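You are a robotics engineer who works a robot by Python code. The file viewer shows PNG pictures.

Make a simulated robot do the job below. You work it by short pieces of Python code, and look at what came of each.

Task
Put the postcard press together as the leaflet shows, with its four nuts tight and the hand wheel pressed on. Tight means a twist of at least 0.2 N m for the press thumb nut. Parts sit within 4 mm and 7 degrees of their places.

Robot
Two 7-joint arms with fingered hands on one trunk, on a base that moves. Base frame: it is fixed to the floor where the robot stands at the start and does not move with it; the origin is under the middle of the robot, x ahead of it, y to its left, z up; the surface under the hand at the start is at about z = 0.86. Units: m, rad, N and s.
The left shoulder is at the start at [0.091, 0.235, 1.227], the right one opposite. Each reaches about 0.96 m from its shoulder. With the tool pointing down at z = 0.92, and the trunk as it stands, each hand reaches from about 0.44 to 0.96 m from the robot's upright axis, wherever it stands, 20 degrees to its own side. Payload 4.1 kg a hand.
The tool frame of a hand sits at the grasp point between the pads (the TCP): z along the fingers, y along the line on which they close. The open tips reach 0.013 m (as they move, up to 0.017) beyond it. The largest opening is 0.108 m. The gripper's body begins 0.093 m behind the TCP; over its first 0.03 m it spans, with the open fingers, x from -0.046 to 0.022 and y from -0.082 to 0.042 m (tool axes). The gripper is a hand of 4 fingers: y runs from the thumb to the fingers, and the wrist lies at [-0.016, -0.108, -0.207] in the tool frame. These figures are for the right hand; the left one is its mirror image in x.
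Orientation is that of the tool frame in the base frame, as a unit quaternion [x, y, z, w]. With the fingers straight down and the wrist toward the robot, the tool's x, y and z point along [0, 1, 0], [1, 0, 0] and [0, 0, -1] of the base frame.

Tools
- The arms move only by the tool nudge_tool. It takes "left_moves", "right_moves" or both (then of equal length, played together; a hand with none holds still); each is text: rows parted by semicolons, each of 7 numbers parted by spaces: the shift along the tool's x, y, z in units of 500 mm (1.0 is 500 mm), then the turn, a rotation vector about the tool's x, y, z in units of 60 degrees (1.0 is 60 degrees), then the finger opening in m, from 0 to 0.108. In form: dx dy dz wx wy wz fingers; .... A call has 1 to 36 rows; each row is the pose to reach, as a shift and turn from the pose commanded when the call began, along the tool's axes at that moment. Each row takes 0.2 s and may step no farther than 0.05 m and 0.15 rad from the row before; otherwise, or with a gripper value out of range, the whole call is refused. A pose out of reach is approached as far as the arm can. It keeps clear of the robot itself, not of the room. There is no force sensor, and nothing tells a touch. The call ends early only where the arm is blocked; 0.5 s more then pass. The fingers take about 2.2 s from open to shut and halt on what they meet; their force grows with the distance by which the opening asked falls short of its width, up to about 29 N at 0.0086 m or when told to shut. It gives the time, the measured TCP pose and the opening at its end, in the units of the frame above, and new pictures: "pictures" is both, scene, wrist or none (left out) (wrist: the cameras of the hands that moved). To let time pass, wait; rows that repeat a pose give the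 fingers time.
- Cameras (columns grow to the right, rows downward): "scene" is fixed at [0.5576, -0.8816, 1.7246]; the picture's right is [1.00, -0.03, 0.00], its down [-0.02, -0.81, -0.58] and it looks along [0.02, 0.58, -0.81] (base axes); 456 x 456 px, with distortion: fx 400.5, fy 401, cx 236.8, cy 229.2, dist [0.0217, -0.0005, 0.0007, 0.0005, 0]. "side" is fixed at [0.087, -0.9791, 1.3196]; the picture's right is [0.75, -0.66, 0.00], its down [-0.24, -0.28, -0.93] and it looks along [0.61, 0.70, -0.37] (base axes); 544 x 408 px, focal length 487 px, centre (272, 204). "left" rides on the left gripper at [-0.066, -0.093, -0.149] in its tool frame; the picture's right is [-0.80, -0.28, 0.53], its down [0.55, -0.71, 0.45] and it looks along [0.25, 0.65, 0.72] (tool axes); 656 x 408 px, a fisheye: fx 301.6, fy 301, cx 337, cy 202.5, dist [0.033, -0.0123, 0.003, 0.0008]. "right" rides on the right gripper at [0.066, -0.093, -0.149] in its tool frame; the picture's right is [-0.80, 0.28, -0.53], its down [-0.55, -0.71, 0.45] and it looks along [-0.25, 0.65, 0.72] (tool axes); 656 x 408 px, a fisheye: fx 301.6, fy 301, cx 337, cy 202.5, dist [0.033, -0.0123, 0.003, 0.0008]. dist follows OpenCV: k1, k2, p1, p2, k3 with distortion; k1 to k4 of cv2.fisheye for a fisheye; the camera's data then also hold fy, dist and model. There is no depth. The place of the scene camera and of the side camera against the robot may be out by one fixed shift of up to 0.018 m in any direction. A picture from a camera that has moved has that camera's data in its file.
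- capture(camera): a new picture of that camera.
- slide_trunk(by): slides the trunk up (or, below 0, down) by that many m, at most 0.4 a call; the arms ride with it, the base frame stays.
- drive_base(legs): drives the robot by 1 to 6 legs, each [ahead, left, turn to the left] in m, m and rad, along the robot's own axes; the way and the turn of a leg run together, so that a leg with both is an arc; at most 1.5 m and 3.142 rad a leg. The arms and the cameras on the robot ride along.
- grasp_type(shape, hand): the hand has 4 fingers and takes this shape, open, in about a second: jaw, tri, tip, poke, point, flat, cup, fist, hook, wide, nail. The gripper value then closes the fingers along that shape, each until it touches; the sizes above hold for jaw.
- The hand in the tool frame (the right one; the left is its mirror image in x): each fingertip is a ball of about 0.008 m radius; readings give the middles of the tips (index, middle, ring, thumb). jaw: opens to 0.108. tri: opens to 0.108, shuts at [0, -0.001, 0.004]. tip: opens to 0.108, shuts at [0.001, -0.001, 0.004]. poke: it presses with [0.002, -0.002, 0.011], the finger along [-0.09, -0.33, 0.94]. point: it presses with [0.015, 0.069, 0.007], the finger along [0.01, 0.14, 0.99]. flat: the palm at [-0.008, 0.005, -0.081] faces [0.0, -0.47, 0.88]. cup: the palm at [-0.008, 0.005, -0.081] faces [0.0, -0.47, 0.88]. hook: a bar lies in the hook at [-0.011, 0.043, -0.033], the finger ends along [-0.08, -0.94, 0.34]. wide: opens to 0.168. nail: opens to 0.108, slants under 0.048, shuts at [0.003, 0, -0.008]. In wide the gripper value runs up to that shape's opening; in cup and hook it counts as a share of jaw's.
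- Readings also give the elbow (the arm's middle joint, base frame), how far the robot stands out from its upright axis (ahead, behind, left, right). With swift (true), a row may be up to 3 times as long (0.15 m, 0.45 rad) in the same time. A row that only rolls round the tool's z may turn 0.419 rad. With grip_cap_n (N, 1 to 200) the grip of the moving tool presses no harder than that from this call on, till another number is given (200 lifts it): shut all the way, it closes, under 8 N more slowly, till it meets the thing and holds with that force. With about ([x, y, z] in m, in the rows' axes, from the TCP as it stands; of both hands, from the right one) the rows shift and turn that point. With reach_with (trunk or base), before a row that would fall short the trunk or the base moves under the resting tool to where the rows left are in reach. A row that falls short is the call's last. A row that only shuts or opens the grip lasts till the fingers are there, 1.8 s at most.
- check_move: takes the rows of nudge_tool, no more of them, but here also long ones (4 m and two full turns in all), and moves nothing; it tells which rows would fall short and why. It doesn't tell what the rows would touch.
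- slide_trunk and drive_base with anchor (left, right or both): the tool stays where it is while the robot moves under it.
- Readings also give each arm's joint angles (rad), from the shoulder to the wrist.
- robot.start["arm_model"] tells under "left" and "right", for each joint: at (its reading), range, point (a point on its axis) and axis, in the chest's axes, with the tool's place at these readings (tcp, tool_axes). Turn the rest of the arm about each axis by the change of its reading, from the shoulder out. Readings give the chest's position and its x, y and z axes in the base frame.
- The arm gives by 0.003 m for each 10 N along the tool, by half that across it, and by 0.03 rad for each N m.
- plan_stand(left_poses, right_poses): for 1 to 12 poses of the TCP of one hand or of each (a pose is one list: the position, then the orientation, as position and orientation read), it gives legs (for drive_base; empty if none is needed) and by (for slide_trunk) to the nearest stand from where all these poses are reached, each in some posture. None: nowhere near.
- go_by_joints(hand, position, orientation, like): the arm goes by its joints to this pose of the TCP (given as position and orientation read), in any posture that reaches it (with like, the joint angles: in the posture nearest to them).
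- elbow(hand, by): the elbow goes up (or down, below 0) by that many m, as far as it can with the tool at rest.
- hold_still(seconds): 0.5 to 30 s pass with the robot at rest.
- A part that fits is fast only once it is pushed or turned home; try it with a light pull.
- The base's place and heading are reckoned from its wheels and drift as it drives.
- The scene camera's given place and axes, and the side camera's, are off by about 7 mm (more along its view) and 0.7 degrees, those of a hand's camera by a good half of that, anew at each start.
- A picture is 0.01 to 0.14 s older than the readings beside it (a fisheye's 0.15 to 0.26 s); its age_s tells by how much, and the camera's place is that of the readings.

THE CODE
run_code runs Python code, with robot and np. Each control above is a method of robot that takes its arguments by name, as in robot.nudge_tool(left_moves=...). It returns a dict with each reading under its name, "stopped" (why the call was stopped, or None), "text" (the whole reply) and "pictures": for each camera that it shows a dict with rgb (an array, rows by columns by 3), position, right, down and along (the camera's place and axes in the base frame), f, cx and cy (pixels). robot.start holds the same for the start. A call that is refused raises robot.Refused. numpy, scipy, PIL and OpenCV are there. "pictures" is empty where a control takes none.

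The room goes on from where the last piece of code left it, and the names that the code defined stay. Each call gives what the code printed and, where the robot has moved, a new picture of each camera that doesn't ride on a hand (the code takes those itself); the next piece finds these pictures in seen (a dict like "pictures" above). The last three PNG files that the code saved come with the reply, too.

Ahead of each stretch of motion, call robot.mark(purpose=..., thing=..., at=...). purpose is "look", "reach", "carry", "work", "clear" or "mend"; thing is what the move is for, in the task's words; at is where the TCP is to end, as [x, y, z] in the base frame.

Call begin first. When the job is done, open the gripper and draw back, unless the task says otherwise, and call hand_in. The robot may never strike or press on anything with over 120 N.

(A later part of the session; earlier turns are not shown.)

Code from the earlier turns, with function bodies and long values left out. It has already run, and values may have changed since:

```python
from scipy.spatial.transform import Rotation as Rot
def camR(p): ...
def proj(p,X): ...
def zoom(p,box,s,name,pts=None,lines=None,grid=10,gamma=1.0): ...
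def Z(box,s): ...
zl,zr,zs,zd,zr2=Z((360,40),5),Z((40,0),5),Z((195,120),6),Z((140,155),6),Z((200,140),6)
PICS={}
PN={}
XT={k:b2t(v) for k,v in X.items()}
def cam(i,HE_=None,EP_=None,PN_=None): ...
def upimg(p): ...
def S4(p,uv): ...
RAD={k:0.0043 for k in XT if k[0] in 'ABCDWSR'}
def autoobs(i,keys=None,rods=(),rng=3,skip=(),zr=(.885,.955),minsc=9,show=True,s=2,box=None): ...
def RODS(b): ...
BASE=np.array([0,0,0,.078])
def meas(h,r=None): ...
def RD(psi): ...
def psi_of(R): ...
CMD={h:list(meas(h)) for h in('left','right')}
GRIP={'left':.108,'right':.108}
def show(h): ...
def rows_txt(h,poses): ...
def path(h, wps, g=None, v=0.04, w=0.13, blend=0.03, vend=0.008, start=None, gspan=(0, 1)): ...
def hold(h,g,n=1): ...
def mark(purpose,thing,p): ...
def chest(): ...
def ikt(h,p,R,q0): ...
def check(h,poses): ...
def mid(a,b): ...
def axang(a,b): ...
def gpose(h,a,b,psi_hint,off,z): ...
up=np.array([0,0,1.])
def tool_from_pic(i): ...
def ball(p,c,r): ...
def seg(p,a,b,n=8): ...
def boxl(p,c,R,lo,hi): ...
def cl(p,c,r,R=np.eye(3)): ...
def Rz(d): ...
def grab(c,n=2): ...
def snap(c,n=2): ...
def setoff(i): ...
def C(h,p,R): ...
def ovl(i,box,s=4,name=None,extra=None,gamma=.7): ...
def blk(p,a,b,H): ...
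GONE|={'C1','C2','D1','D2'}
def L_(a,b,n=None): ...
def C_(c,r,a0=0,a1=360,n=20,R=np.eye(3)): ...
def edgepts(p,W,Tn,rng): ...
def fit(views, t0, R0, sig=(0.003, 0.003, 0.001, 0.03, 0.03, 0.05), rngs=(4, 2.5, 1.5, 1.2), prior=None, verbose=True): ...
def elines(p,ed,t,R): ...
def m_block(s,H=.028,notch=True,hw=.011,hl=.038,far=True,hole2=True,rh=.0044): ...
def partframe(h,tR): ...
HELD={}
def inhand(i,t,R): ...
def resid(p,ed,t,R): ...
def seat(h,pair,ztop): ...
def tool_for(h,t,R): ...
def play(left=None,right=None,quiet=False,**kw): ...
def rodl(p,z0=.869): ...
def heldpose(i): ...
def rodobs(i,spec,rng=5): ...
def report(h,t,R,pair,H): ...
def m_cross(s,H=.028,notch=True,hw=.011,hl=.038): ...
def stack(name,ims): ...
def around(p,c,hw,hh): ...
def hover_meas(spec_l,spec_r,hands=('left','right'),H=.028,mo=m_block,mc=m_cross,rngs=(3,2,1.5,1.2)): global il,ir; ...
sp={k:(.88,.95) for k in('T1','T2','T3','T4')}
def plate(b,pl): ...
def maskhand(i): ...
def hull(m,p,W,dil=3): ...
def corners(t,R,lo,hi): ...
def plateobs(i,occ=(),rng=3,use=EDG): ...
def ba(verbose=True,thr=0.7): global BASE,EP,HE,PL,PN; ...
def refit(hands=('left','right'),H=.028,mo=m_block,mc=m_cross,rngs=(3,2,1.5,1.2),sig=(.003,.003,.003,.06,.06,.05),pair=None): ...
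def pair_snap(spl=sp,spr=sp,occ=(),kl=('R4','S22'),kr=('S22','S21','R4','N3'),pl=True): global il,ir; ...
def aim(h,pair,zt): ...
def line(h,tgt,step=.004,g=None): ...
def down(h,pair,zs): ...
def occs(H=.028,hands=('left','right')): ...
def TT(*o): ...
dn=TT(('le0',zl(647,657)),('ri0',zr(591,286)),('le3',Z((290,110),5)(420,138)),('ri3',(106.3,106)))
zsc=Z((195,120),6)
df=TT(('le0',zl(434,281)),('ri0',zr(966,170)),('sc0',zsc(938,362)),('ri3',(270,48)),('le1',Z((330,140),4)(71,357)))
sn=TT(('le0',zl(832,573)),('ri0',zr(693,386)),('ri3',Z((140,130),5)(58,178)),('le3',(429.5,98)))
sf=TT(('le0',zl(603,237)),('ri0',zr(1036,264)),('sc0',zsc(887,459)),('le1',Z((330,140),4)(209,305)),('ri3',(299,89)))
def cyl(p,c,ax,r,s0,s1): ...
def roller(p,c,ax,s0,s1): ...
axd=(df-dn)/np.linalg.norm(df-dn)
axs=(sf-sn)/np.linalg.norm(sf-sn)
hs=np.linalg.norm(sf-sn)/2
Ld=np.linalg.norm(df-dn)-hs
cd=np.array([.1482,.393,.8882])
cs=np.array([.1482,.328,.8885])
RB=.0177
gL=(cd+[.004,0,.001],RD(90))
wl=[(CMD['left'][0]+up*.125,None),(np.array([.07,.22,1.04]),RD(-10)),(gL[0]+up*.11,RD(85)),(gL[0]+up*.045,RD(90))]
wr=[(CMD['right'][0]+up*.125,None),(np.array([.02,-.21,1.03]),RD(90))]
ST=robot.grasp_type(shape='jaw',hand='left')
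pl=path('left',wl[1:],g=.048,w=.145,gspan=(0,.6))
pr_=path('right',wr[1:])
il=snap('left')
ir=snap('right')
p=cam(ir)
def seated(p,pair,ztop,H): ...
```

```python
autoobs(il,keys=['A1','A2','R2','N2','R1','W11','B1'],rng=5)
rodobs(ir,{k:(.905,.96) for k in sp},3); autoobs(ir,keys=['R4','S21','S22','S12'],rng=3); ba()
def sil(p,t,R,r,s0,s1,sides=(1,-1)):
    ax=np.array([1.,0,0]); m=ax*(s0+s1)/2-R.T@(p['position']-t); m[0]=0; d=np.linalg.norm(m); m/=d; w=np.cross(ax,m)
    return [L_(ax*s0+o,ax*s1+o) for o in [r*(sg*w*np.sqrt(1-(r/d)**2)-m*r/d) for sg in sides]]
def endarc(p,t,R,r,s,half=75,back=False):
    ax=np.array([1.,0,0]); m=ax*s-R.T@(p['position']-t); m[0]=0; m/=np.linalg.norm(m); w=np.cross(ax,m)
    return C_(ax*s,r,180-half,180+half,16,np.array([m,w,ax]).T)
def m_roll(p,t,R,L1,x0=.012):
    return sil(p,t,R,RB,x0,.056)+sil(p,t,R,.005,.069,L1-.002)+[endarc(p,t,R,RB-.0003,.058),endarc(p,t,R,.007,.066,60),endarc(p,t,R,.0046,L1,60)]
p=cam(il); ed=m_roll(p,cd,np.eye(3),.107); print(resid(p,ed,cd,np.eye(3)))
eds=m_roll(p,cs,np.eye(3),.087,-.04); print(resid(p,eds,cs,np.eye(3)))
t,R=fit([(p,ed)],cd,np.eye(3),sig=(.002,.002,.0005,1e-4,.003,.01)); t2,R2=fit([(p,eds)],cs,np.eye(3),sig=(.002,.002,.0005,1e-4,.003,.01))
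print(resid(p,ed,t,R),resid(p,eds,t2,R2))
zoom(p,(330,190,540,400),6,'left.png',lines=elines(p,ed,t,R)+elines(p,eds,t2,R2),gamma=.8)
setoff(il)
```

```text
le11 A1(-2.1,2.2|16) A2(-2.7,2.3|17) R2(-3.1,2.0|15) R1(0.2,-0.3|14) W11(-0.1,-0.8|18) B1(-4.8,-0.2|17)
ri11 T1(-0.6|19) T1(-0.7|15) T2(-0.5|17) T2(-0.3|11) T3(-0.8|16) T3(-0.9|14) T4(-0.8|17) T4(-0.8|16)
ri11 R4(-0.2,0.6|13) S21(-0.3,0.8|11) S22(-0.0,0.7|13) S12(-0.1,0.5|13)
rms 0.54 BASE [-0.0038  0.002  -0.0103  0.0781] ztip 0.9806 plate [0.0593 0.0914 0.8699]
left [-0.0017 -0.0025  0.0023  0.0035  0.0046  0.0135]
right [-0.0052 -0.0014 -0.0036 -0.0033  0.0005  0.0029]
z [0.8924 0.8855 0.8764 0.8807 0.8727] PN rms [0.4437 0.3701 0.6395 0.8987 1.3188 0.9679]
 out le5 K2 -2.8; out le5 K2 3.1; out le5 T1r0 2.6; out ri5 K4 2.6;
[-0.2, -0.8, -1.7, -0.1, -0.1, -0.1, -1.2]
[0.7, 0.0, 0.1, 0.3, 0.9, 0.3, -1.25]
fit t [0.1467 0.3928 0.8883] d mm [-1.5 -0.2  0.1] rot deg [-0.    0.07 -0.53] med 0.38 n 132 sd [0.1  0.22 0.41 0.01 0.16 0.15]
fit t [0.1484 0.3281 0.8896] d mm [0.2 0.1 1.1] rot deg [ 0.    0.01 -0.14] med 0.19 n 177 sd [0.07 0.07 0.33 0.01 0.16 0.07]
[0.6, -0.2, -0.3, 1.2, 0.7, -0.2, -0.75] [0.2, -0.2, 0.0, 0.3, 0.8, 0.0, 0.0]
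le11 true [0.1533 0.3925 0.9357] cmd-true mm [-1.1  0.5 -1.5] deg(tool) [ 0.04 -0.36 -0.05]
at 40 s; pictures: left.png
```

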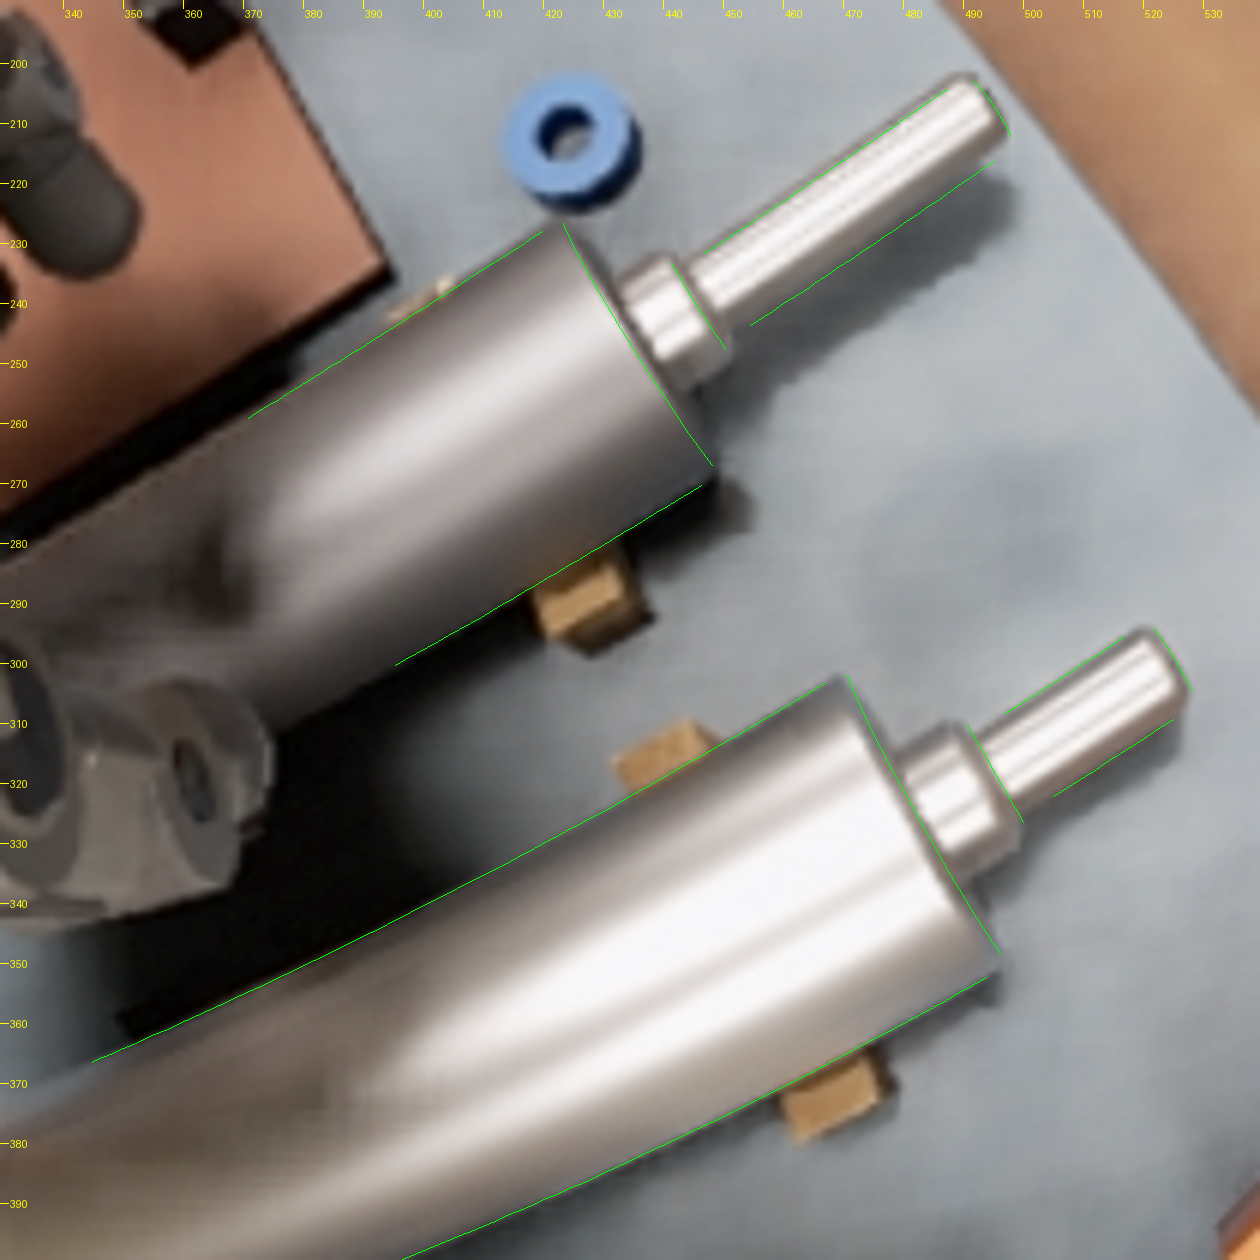

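```python
cd=np.array([.1477,.393,.8884]); cs=np.array([.1484,.328,.889])
gL=(cd+[.004,0,.0008],RD(90)); a=C('left',*gL)
play(left=path('left',[a],g=.046,v=.015))
play(left=hold('left',0,3),grip_cap_n=28); print(ST['left_fingertips'])
il=snap('left'); autoobs(il,keys=['A1','A2','R2','N2','R1','W11','B1'],rng=4); ba(False); setoff(il)
ex=np.array([1.,0,0])
def rollL(p,t,R,L1,L0=.087): 
    ax=R[:,0]; return cyl(p,t,ax,RB,-.058,.058)+cyl(p,t,ax,.005,-L0,-.066)+cyl(p,t,ax,.005,.066,L1)+cyl(p,t,ax,.007,-.066,-.058)+cyl(p,t,ax,.007,.058,.066)
ovl(il,(290,140,520,330),6,'left.png',extra=lambda p:rollL(p,cd,np.eye(3),.107),gamma=.8)
```

```text
left p [0.1503 0.3934 0.8878] psi 90.0 zax [ 0.0015  0.0042 -1.    ] err mm [-0.3 -0.1  0.1] deg [ 0.28  0.27 -0.07] w 0.0465 q [ 1.19  0.47 -1.45  1.28  1.04 -1.83  2.67] stop None
left p [0.1519 0.3929 0.8884] psi 89.7 zax [-0.0005  0.004  -1.    ] err mm [ 1.3 -0.5  0.7] deg [ 0.26  0.38 -0.3 ] w 0.027 q [ 1.19  0.47 -1.45  1.28  1.04 -1.82  2.66] stop None
[[-0.0083, 0.0224, 0.0044], [0.0096, 0.0218, 0.0039], [0.027, 0.0225, -0.0006], [0.0011, -0.0224, 0.0034]]
le12 A1(0.9,-1.8|16) A2(1.2,-2.1|17) R2(1.2,-2.1|15) N2(0.4,-1.5|9) R1(0.3,-1.5|14) W11(0.3,-1.3|18)
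le12 true [0.1527 0.3927 0.8877] cmd-true mm [-2.1  0.7 -0. ] deg(tool) [ 0.18 -0.36 -0.23]
at 43 s; pictures: scene, side, left.png
```

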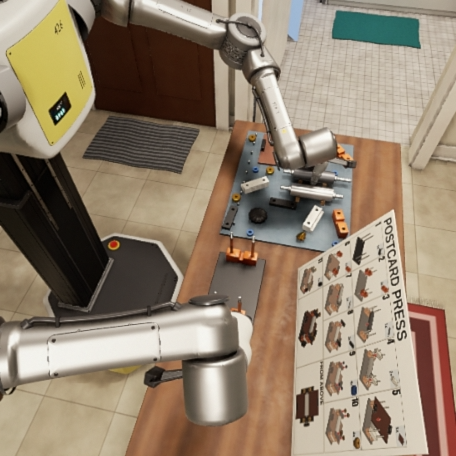

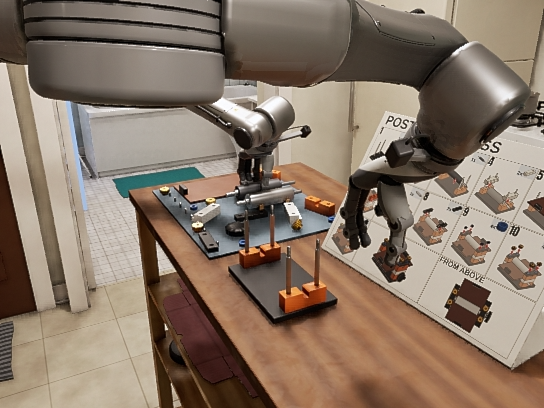

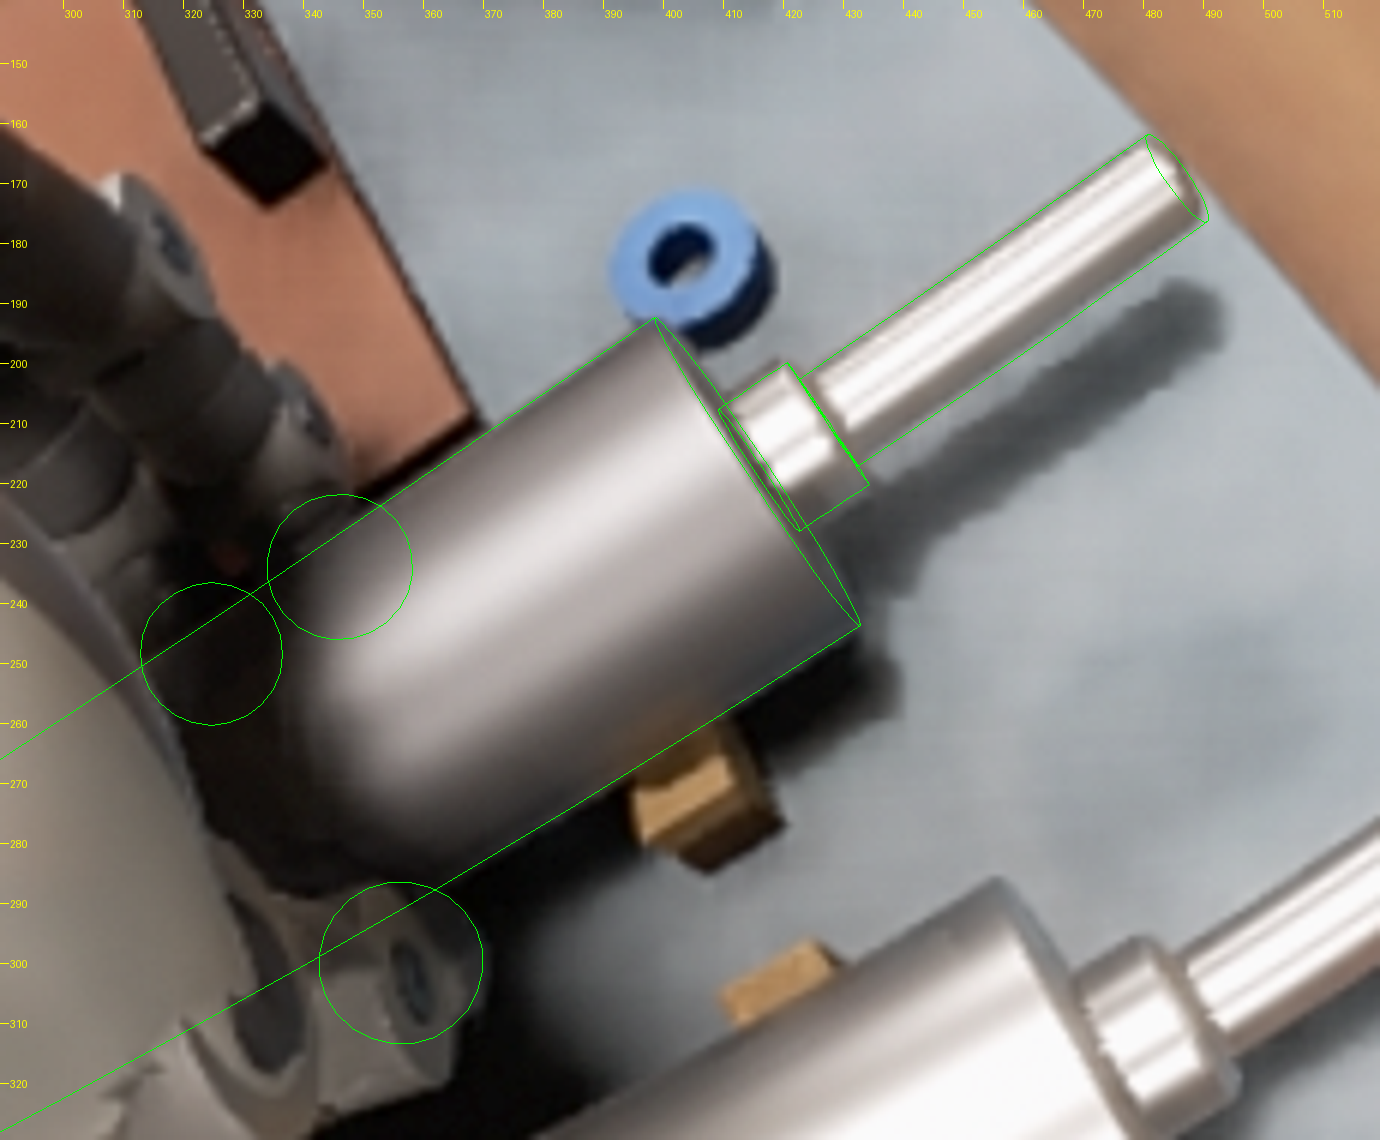

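```python
inh=lambda i,t,R: HELD.__setitem__(PICS[i]['cam'],((lambda tp,tR:(tR.T@(t-tp),tR.T@R))(*tool_from_pic(i))))
inh(il,cd,np.eye(3)); print(HELD['left'][0])
def rollseat(z): return np.array([BASE[0],BASE[1],z]),Rz(np.degrees(BASE[2])-90)
a=C('left',*tool_for('left',*rollseat(.925))); print(a[0],psi_of(a[1]))
mark('carry','lower roller',a[0]-up*.033)
pl=path('left',[(CMD['left'][0]+up*.07,None),(np.array([.09,.25,1.04]),RD(50)),(a[0]+up*.115,a[1]),a],v=.035,blend=.025); print(len(pl)); check('left',pl)
play(left=pl); print(ST['left_fingertips'])
il=snap('left'); ir=snap('right')
t,R=heldpose(il)
for i,box,s in((il,(290,80,600,330),5),(ir,(200,60,420,240),6)):
    p=cam(i); zoom(p,box,s,PICS[i]['cam']+'.png',lines=rodl(p,.898)+rollL(p,t,R,.107)+seated(p,'right',.8978,.028),gamma=.8,grid=20)
```

```text
[ 0.005   0.0002 -0.0007]
[-0.0061 -0.0022  0.9243] -0.5520354770217079
21
every row is in reach
left fingertips at the last pose, as now bent (base frame): [[0.601, -0.448, 0.922], [0.606, -0.431, 0.921], [0.611, -0.414, 0.925], [0.561, -0.429, 0.923]]
left p [-0.0076 -0.0046  0.9258] psi -0.8 zax [-0.0038 -0.0047 -1.    ] err mm [-1.5 -2.4  1.5] deg [ 0.09  0.17 -0.21] w 0.0261 q [ 1.48  0.05 -1.75  1.6   0.76 -1.4   2.09] stop None
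[[-0.0078, 0.0215, 0.0035], [0.0096, 0.0218, 0.0039], [0.027, 0.0225, -0.0006], [0.0017, -0.0237, 0.003]]
at 48 s; pictures: scene, side, left.png, right.png
```

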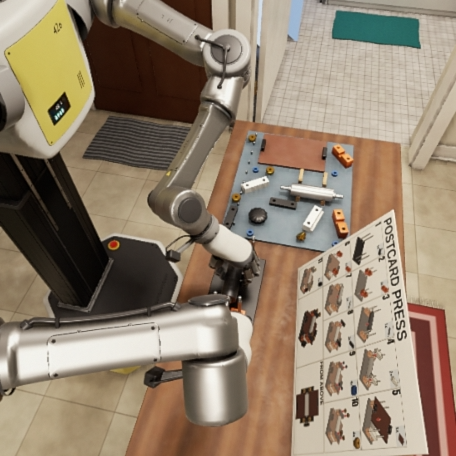

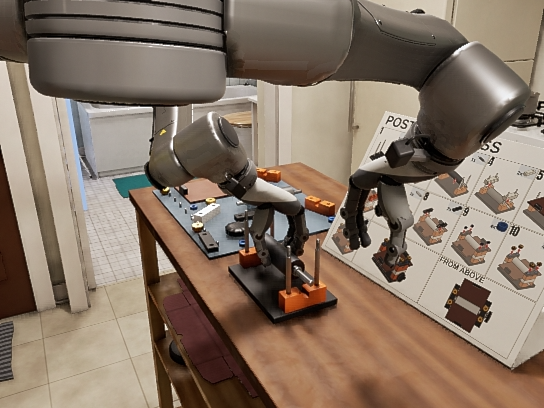

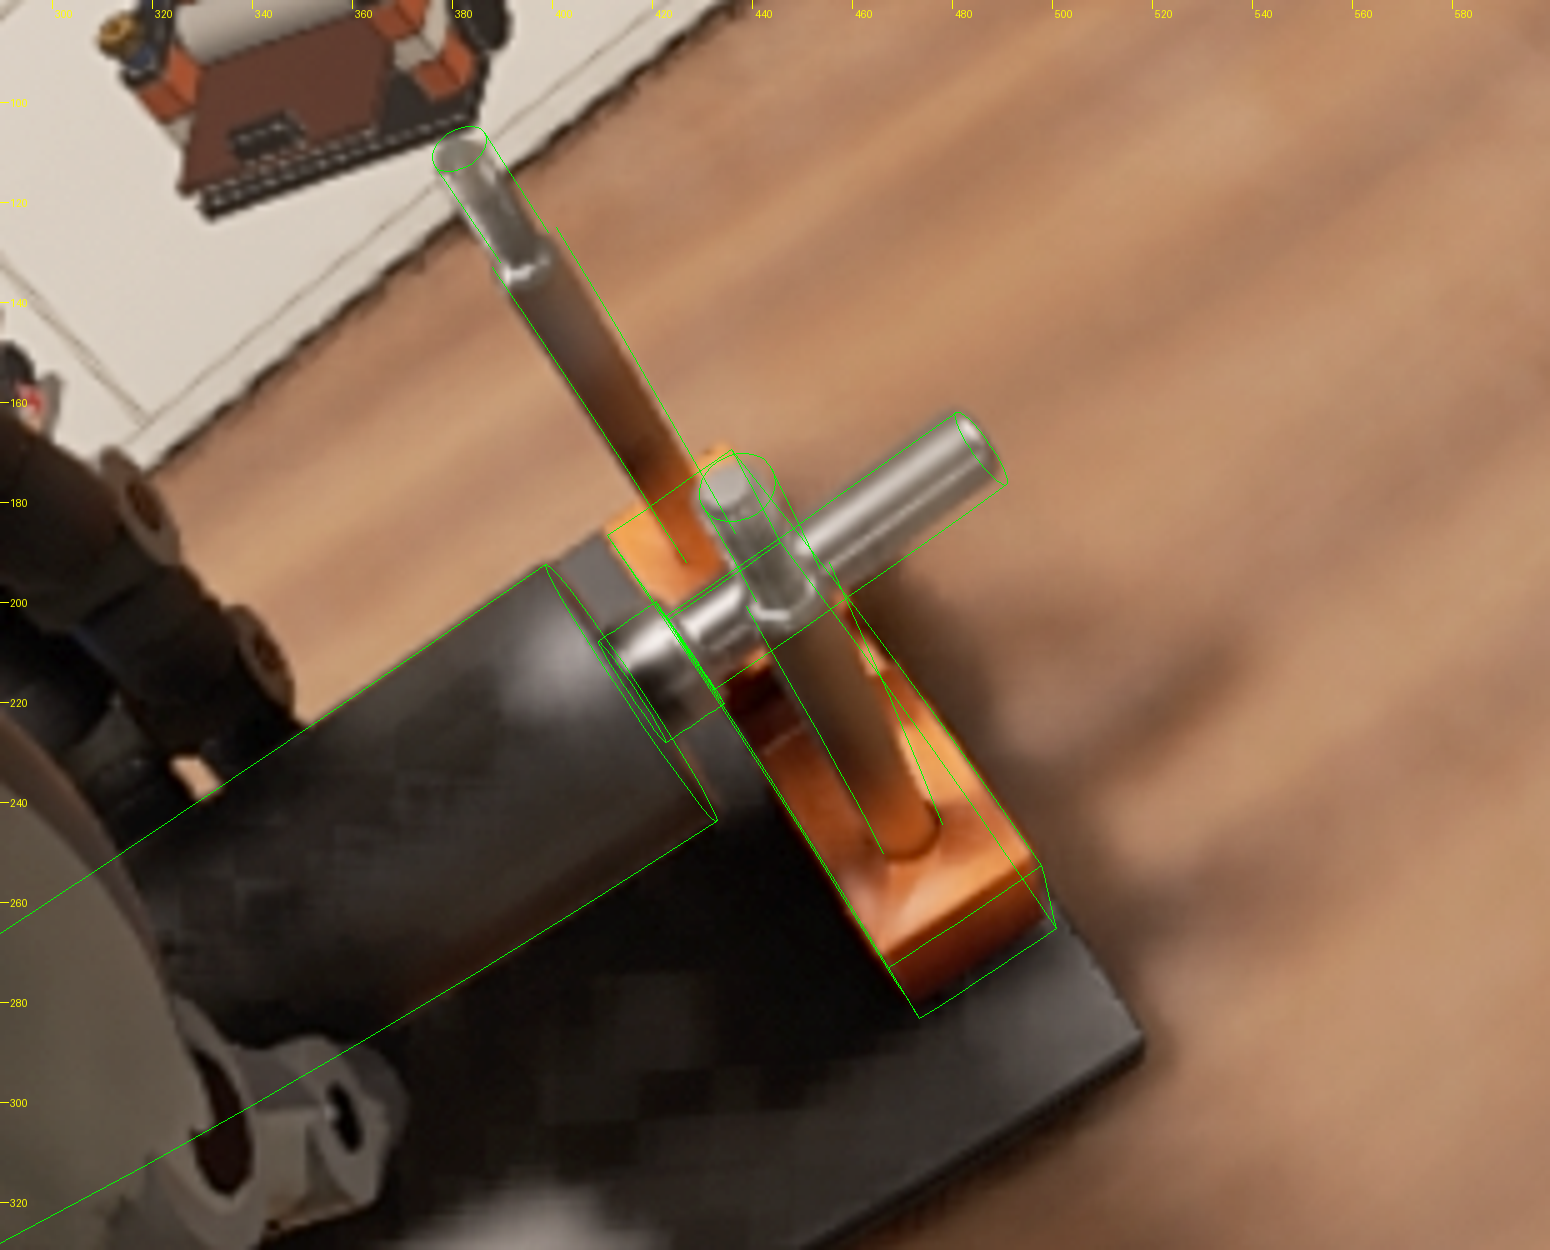

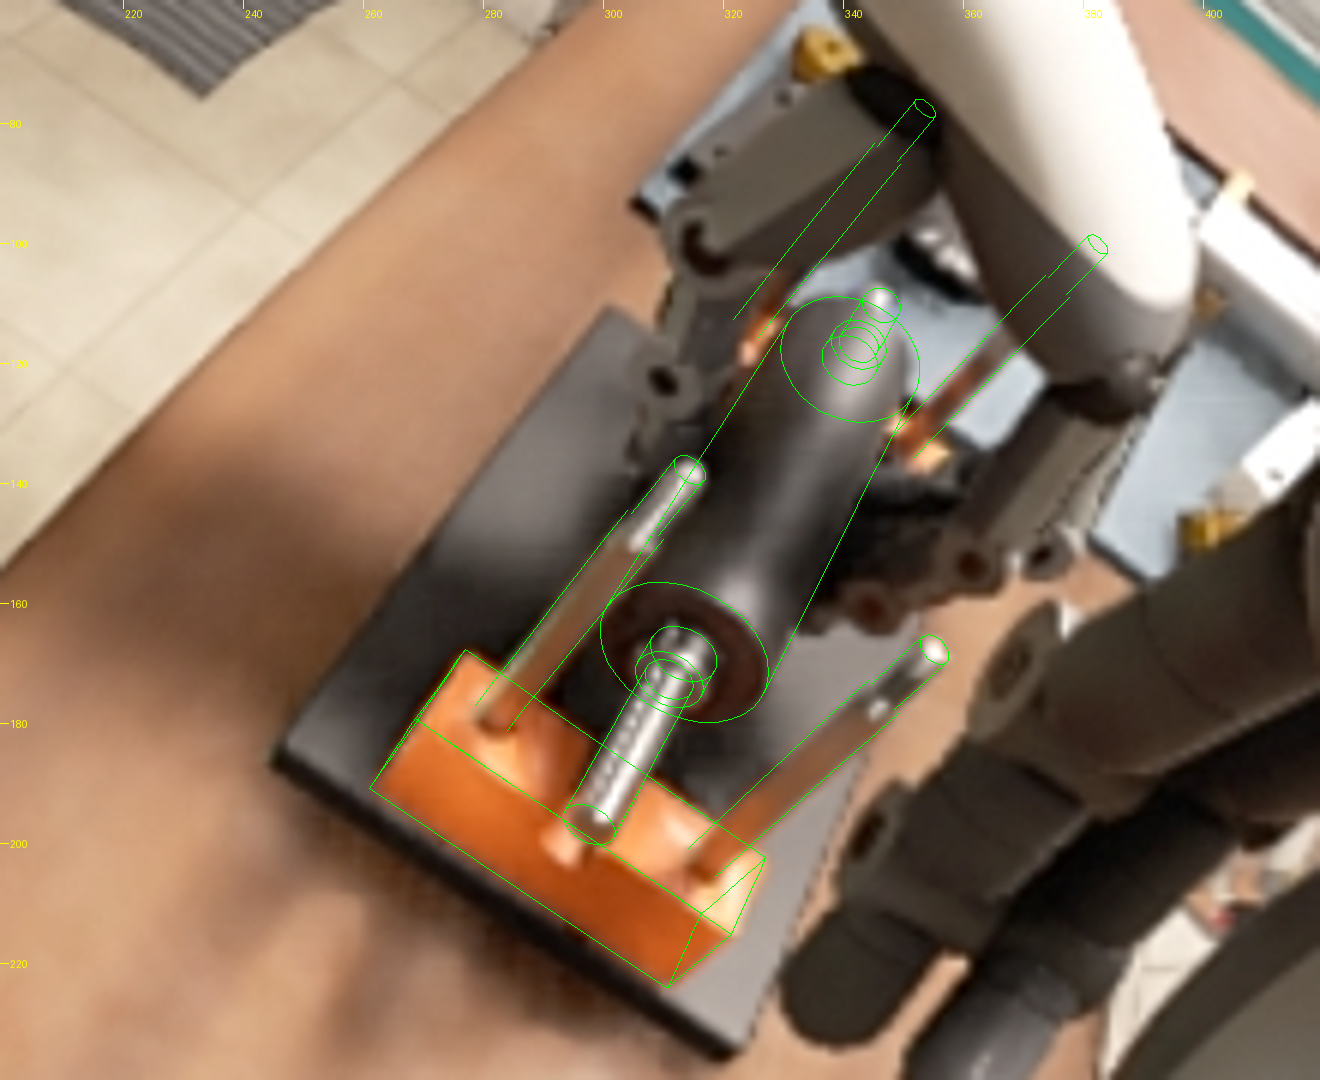

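```python
def W_(ed,t,R): return [(t+e[0]@R.T,e[1]@R.T) for e in ed]
def rodE(p,k,z0,z1,r=.004):
    c=XT[k].copy(); v=c-p['position']; v[2]=0; d=np.linalg.norm(v); v/=d; w=np.array([-v[1],v[0],0])
    return [L_(np.r_[c[:2],z0]+o,np.r_[c[:2],z1]+o) for o in [r*(sg*w*np.sqrt(1-(r/d)**2)-v*r/d) for sg in(1,-1)]]
def visfilter(i,eds,occ=(),hand=True):
    p=cam(i); m=maskhand(i) if hand else np.zeros(p['rgb'].shape[:2],np.uint8)
    for W in occ: hull(m,p,W,2)
    out=[]
    for W,Tn in eds:
        u=proj(p,W); ui=u.round().astype(int); v=(ui[:,0]>4)&(ui[:,0]<m.shape[1]-4)&(ui[:,1]>4)&(ui[:,1]<m.shape[0]-4)
        if p.get('model')=='fisheye': v&=np.hypot(u[:,0]-p['cx'],u[:,1]-p['cy'])<335
        v[v]&=m[ui[v,1],ui[v,0]]==0
        if v.sum()>1: out.append((W[v],Tn[v]))
    return out
def reg(i,eds,sig=(.0008,.0025),rngs=(4,2.5,1.5,1.2)):
    PN.pop(i,None); p=cam(i); c=p['position']; Rc=camR(p)
    t,R=fit([(p,[(W-c,Tn) for W,Tn in eds])],c,np.eye(3),sig=[sig[0]]*3+[sig[1]]*3,rngs=rngs,verbose=False)
    PN[i]=np.r_[Rc.T@(-R.T@(t-c)),Rc.T@Rot.from_matrix(R.T).as_rotvec()]
    r=resid(cam(i),eds,np.zeros(3),np.eye(3)); print('reg',i,(PN[i]*1000).round(2),r)
def boxE(p,t,R,lo,hi,which='all',gap=0):
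    # visible edges of a box (at least one adjacent face turned to the camera)
    c=R.T@(p['position']-t); out=[]
    vis=lambda ax,s:(c[ax]>hi[ax]+.008) if s is hi else (c[ax]<lo[ax]-.008)
    for ax in range(3):
        o=[k for k in range(3) if k!=ax]
        for s1 in(lo,hi):
            for s2 in(lo,hi):
                if not(vis(o[0],s1) or vis(o[1],s2)): continue
                a=np.zeros(3); a[o[0]]=s1[o[0]]; a[o[1]]=s2[o[1]]; b=a.copy(); a[ax]=lo[ax]+.001; b[ax]=hi[ax]-.001
                top=(ax!=2 and s2 is hi); bot=(ax!=2 and s2 is lo)
                if which=='top' and not top: continue
                if which=='nobottom' and bot: continue
                if which=='notop' and top: continue
                if gap and top and ax==0:
                    m1=a.copy(); m1[0]=-gap; m2=a.copy(); m2[0]=gap; out+=[L_(a,m1),L_(m2,b)]
                else: out.append(L_(a,b))
    return W_(out,t,R)
ZB=.8699; ZO1=ZB+.028
def wl_(p,eds): return [proj(p,e[0]) for e in eds]
p=cam(il); t,R=heldpose(il)
occ=[corners(t,R,[-.087,-.005,-.005],[.107,.005,.005]),corners(t,R,[-.058,-.016,-.016],[.058,.016,.016])]
eds=visfilter(il,rodE(p,'T3',.902,.96)+rodE(p,'T4',.93,.963)+boxE(p,*seat('x','right',ZO1),[-.038,-.011,-.028],[.038,.011,0],'nobottom',.007),occ)
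reg(il,eds); setoff(il); t,R=heldpose(il); p=cam(il)
ts,Rs=rollseat(.925); print('roller err in seat frame mm',(Rs.T@(t-ts)*1000).round(1),np.degrees(Rot.from_matrix(Rs.T@R).as_rotvec()).round(2))
zoom(p,(370,90,530,300),6,'left.png',lines=wl_(p,eds)+rollL(p,t,R,.107),gamma=.8,grid=20)
p=cam(ir); eds=visfilter(ir,rodE(p,'T4',.902,.963)+rodE(p,'T3',.902,.93)+boxE(p,*seat('x','right',ZO1),[-.038,-.011,-.028],[.038,.011,0],'all',.007),occ); reg(ir,eds); p=cam(ir)
zoom(p,(255,95,365,230),9,'right.png',lines=wl_(p,eds)+rollL(p,t,R,.107),gamma=.8,grid=20)
```

```text
reg le13 [ 0.74  0.44 -1.84 -1.12 -1.33  3.92] [-0.1, 0.55, -0.3, 0.3, 0.0, 0.2, -0.3, 0.4, -0.2, 0.0, -0.2, 0.3]
le13 true [-0.0083 -0.005   0.9254] cmd-true mm [ 2.3  2.8 -1.1] deg(tool) [-0.24 -0.19 -0.48]
roller err in seat frame mm [ 2.2 -4.3  1.1] [-0.41 -0.16 -0.25]
reg ri12 [-0.05 -0.32  0.36  0.48  0.2  -1.78] [-0.3, 0.2, 0.2, -0.5, -0.35, -0.2, 0.8, 0.2, 0.1, -0.1, 0.0, 0.0]
at 48 s; pictures: left.png, right.png
```

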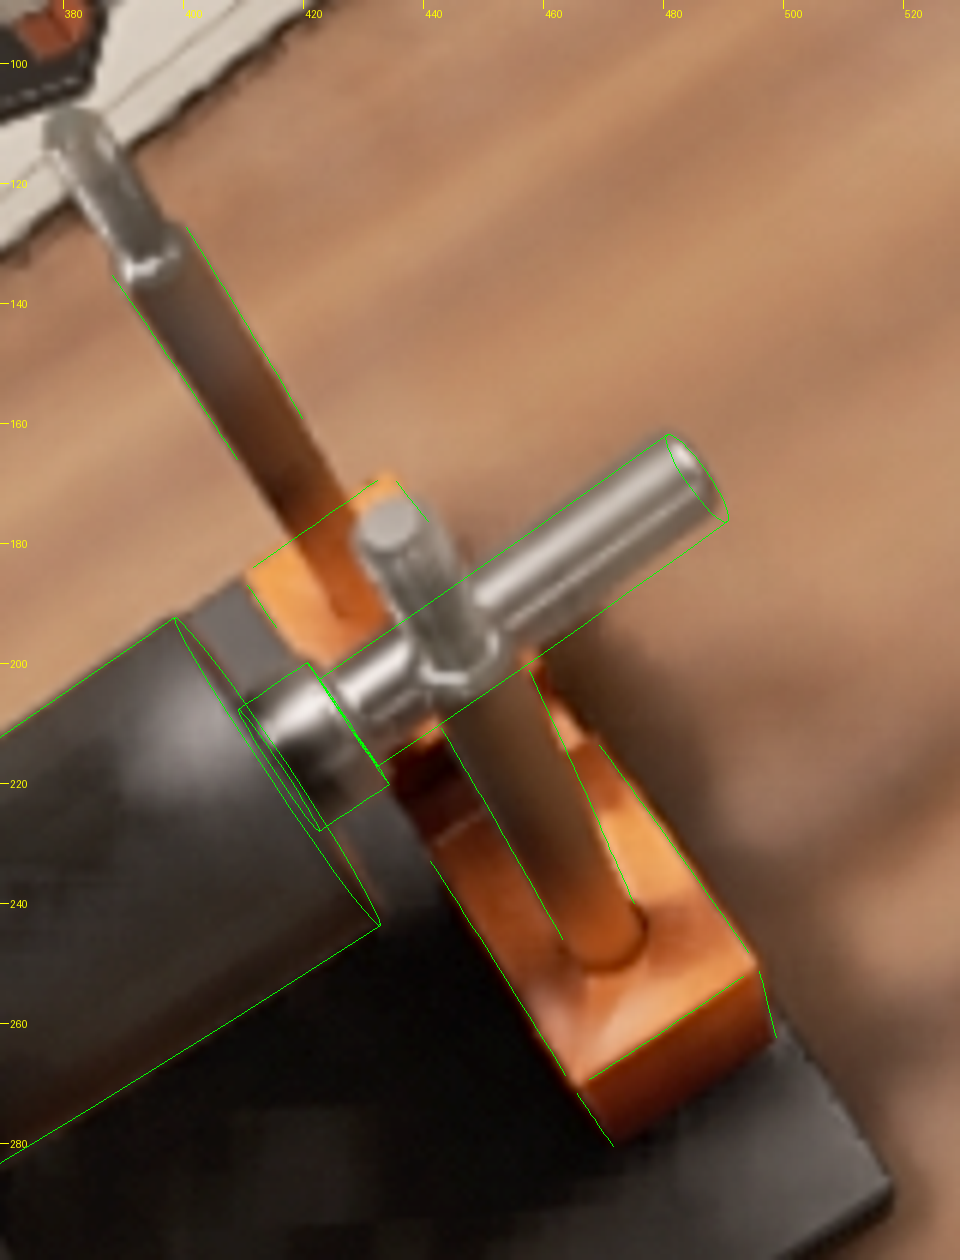

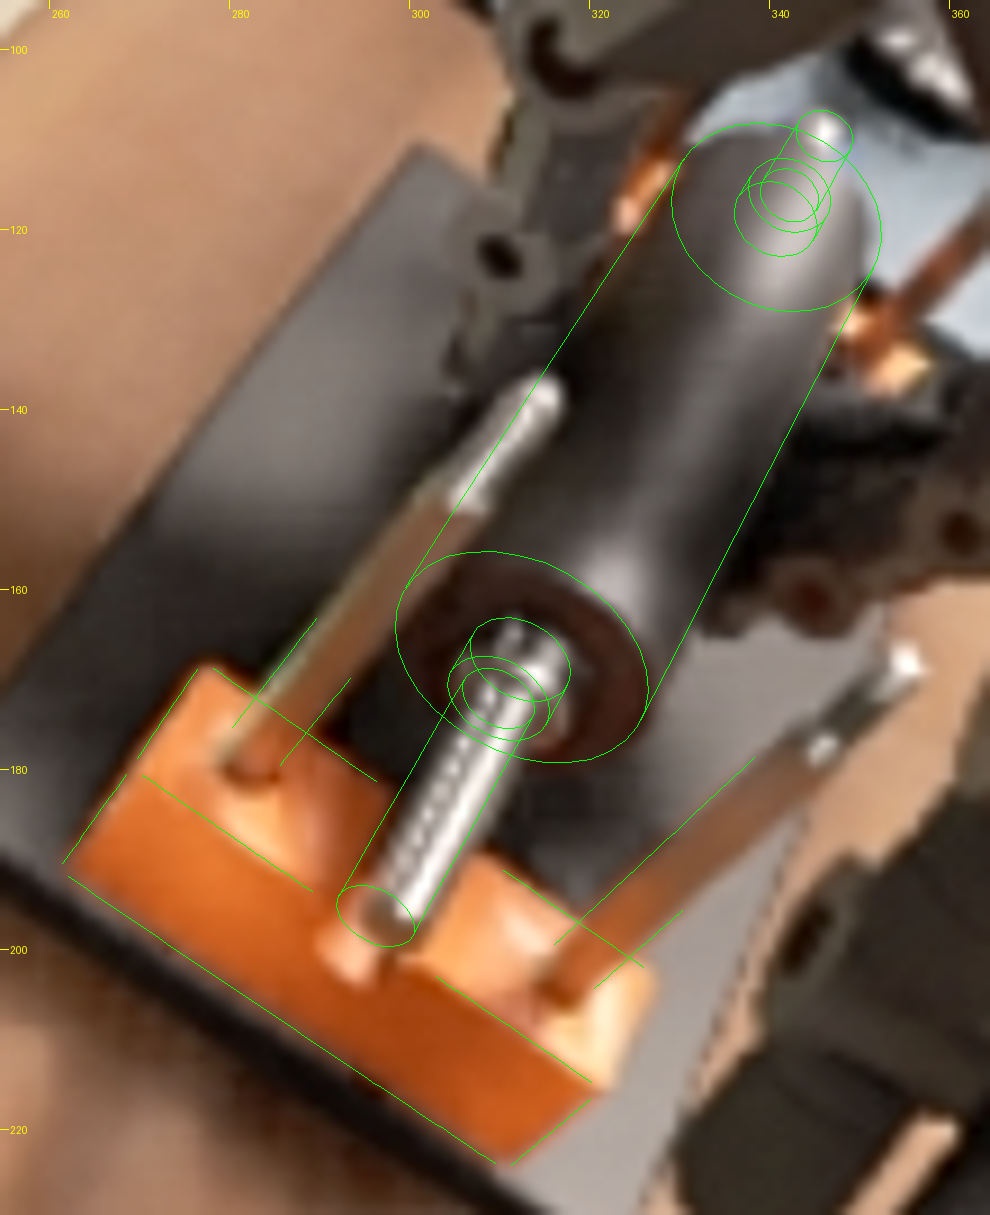

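```python
def aimr(h,z,d=(0,0,0)): t,R=rollseat(z); return C(h,*tool_for(h,t+d,R))
a=aimr('left',.907,(-.0003,0,0)); play(left=path('left',[a],v=.008))
def roll_meas(zs,ztop=ZO1,L1=.107,rz=(.902,.96)):
    global il,ir
    il=snap('left'); ir=snap('right'); t,R=heldpose(il)
    occ=[corners(t,R,[-.087,-.005,-.005],[L1,.005,.005]),corners(t,R,[-.058,-.016,-.016],[.058,.016,.016])]
    p=cam(il); eds=visfilter(il,rodE(p,'T3',*rz)+rodE(p,'T4',*rz)+boxE(p,*seat('x','right',ztop),[-.038,-.011,-.028],[.038,.011,0],'nobottom',.007),occ)
    reg(il,eds); setoff(il); t,R=heldpose(il); p=cam(il)
    ts,Rs=rollseat(zs); print('roller err (axial to right, far, up) mm',(Rs.T@(t-ts)*1000).round(1),np.degrees(Rot.from_matrix(Rs.T@R).as_rotvec()).round(2))
    a=zoom(p,(370,90,530,300),5,None,lines=wl_(p,eds)+rollL(p,t,R,L1),gamma=.8,grid=20)
    p=cam(ir); eds=visfilter(ir,rodE(p,'T4',*rz)+rodE(p,'T3',rz[0],.93)+boxE(p,*seat('x','right',ztop),[-.038,-.011,-.028],[.038,.011,0],'all',.007),occ); reg(ir,eds); p=cam(ir)
    stack('a.png',[a,zoom(p,around(p,t,55,65),8,None,lines=wl_(p,eds)+rollL(p,t,R,L1),gamma=.8,grid=20)])
roll_meas(.907)
```

```text
left p [-0.0024 -0.0012  0.9071] psi -0.8 zax [ 0.0044 -0.0009 -1.    ] err mm [-0.4 -1.1  1.9] deg [ 0.15  0.13 -0.53] w 0.0261 q [ 1.46  0.04 -1.78  1.57  0.74 -1.37  2.09] stop None
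reg le14 [ 1.13 -0.54 -0.99  0.7  -0.25  2.  ] [-0.1, 0.7, -0.1, 0.5, 0.15, 0.0, 0.1, 0.4, -0.1, -0.1, 0.0, 0.2]
le14 true [-0.0041 -0.0019  0.9056] cmd-true mm [ 2.   1.8 -0.4] deg(tool) [-0.15 -0.12 -0.61]
roller err (axial to right, far, up) mm [-1.1 -0.1 -0.7] [ 0.09 -0.08 -0.13]
reg ri13 [ 0.22 -0.22 -0.36  0.8   0.03  0.94] [0.1, 0.1, 0.0, -0.15, -0.5, -0.5, 0.25, 0.2, 0.1, 0.0, 0.1, -0.3]
at 49 s; pictures: scene, side, a.png
```

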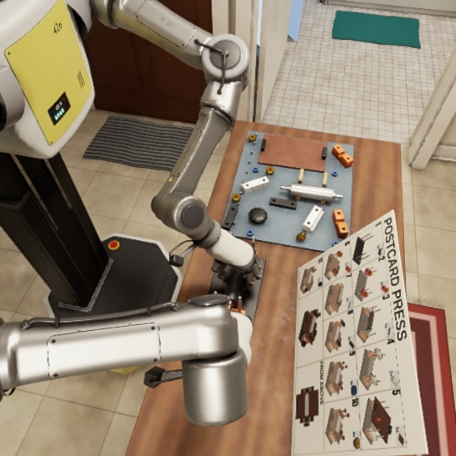

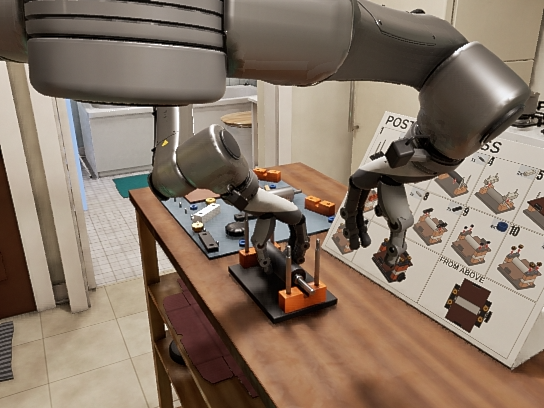

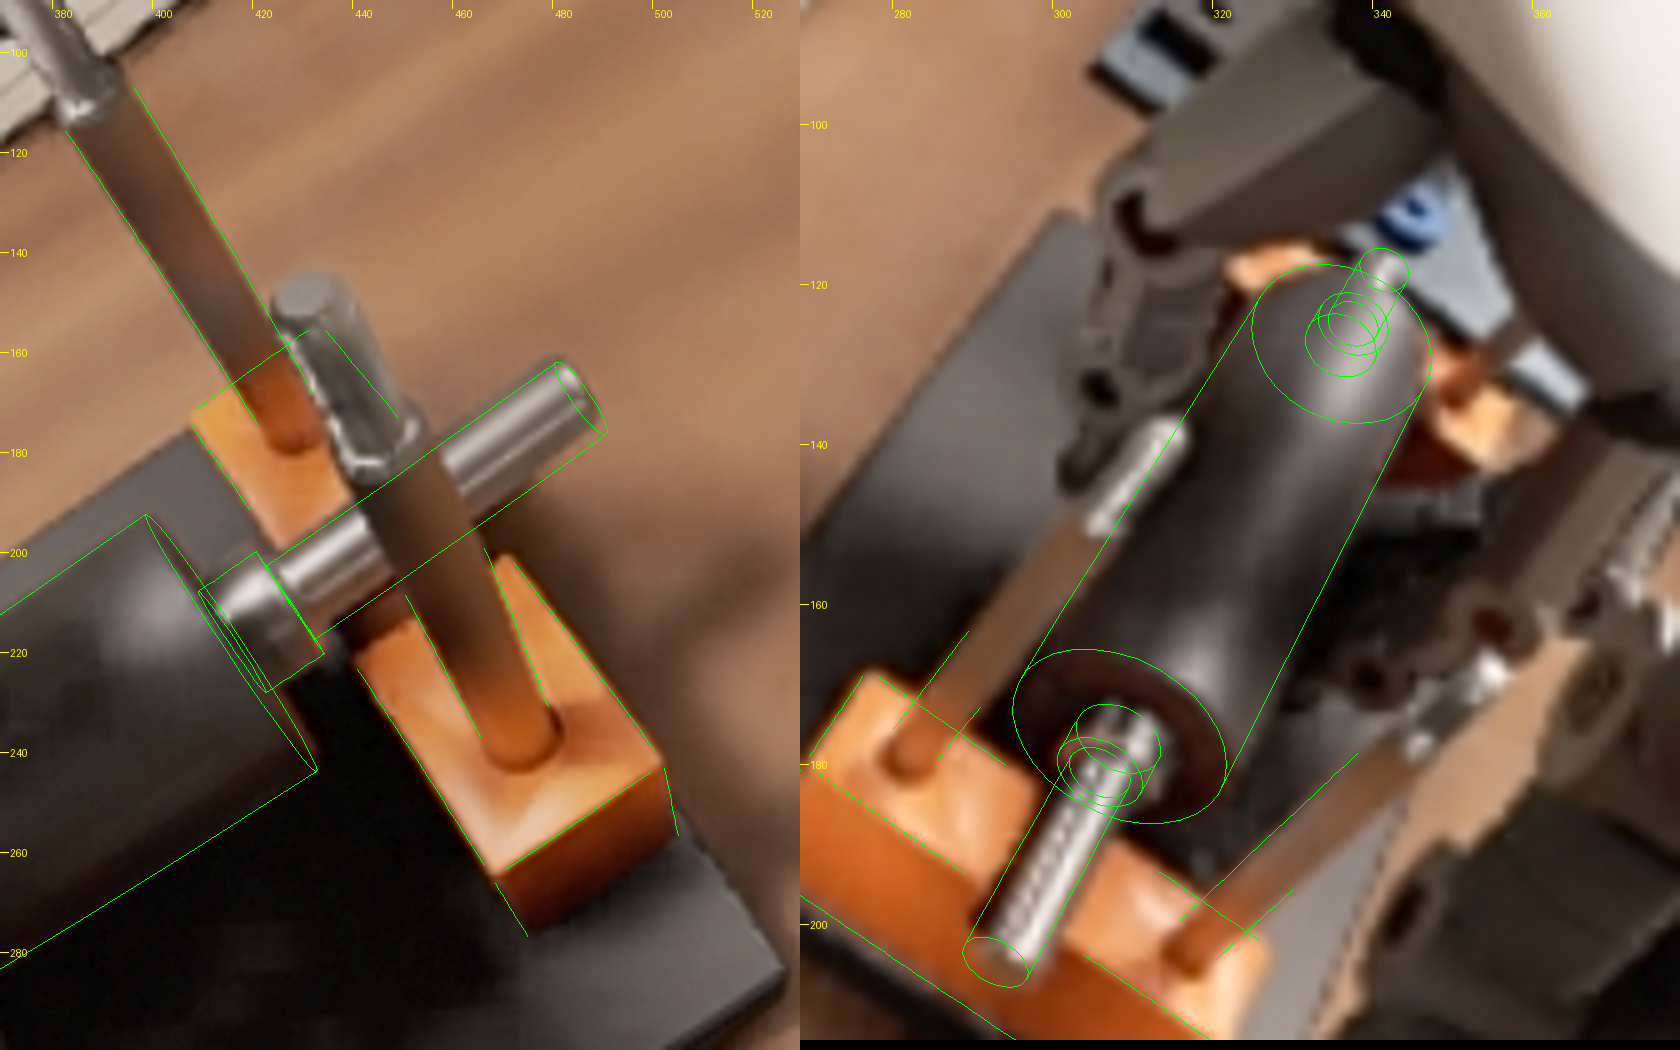

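```python
play(left=[(*aimr('left',z,(-.0004,0,0)),0) for z in(.906,.903,.899,.896,.893)])
roll_meas(.893)
```

```text
left p [-0.0028 -0.0025  0.8929] psi -0.3 zax [ 0.0028  0.0003 -1.    ] err mm [-0.5 -1.3  1. ] deg [ 0.14  0.13 -0.17] w 0.0261 q [ 1.43  0.02 -1.79  1.54  0.72 -1.36  2.09] stop None
reg le15 [ 1.74  0.05 -0.97 -0.21  0.18  3.9 ] [-0.15, 0.6, -0.1, 0.4, 0.2, 0.0, 0.4, 0.6, 0.1, -0.1, -0.4, 0.0]
le15 true [-0.0047 -0.003   0.8927] cmd-true mm [ 2.4  1.9 -0.8] deg(tool) [-0.28 -0.13 -0.45]
roller err (axial to right, far, up) mm [ 0.1 -0.7  0.3] [-0.14  0.01  0.17]
reg ri14 [ 0.34  0.   -0.41  0.82 -0.26  1.13] [0.1, 0.1, 0.1, 0.0, -0.45, -0.5, 0.8, 0.2, 0.1, -0.1, -0.1, -0.4]
at 50 s; pictures: scene, side, a.png
```

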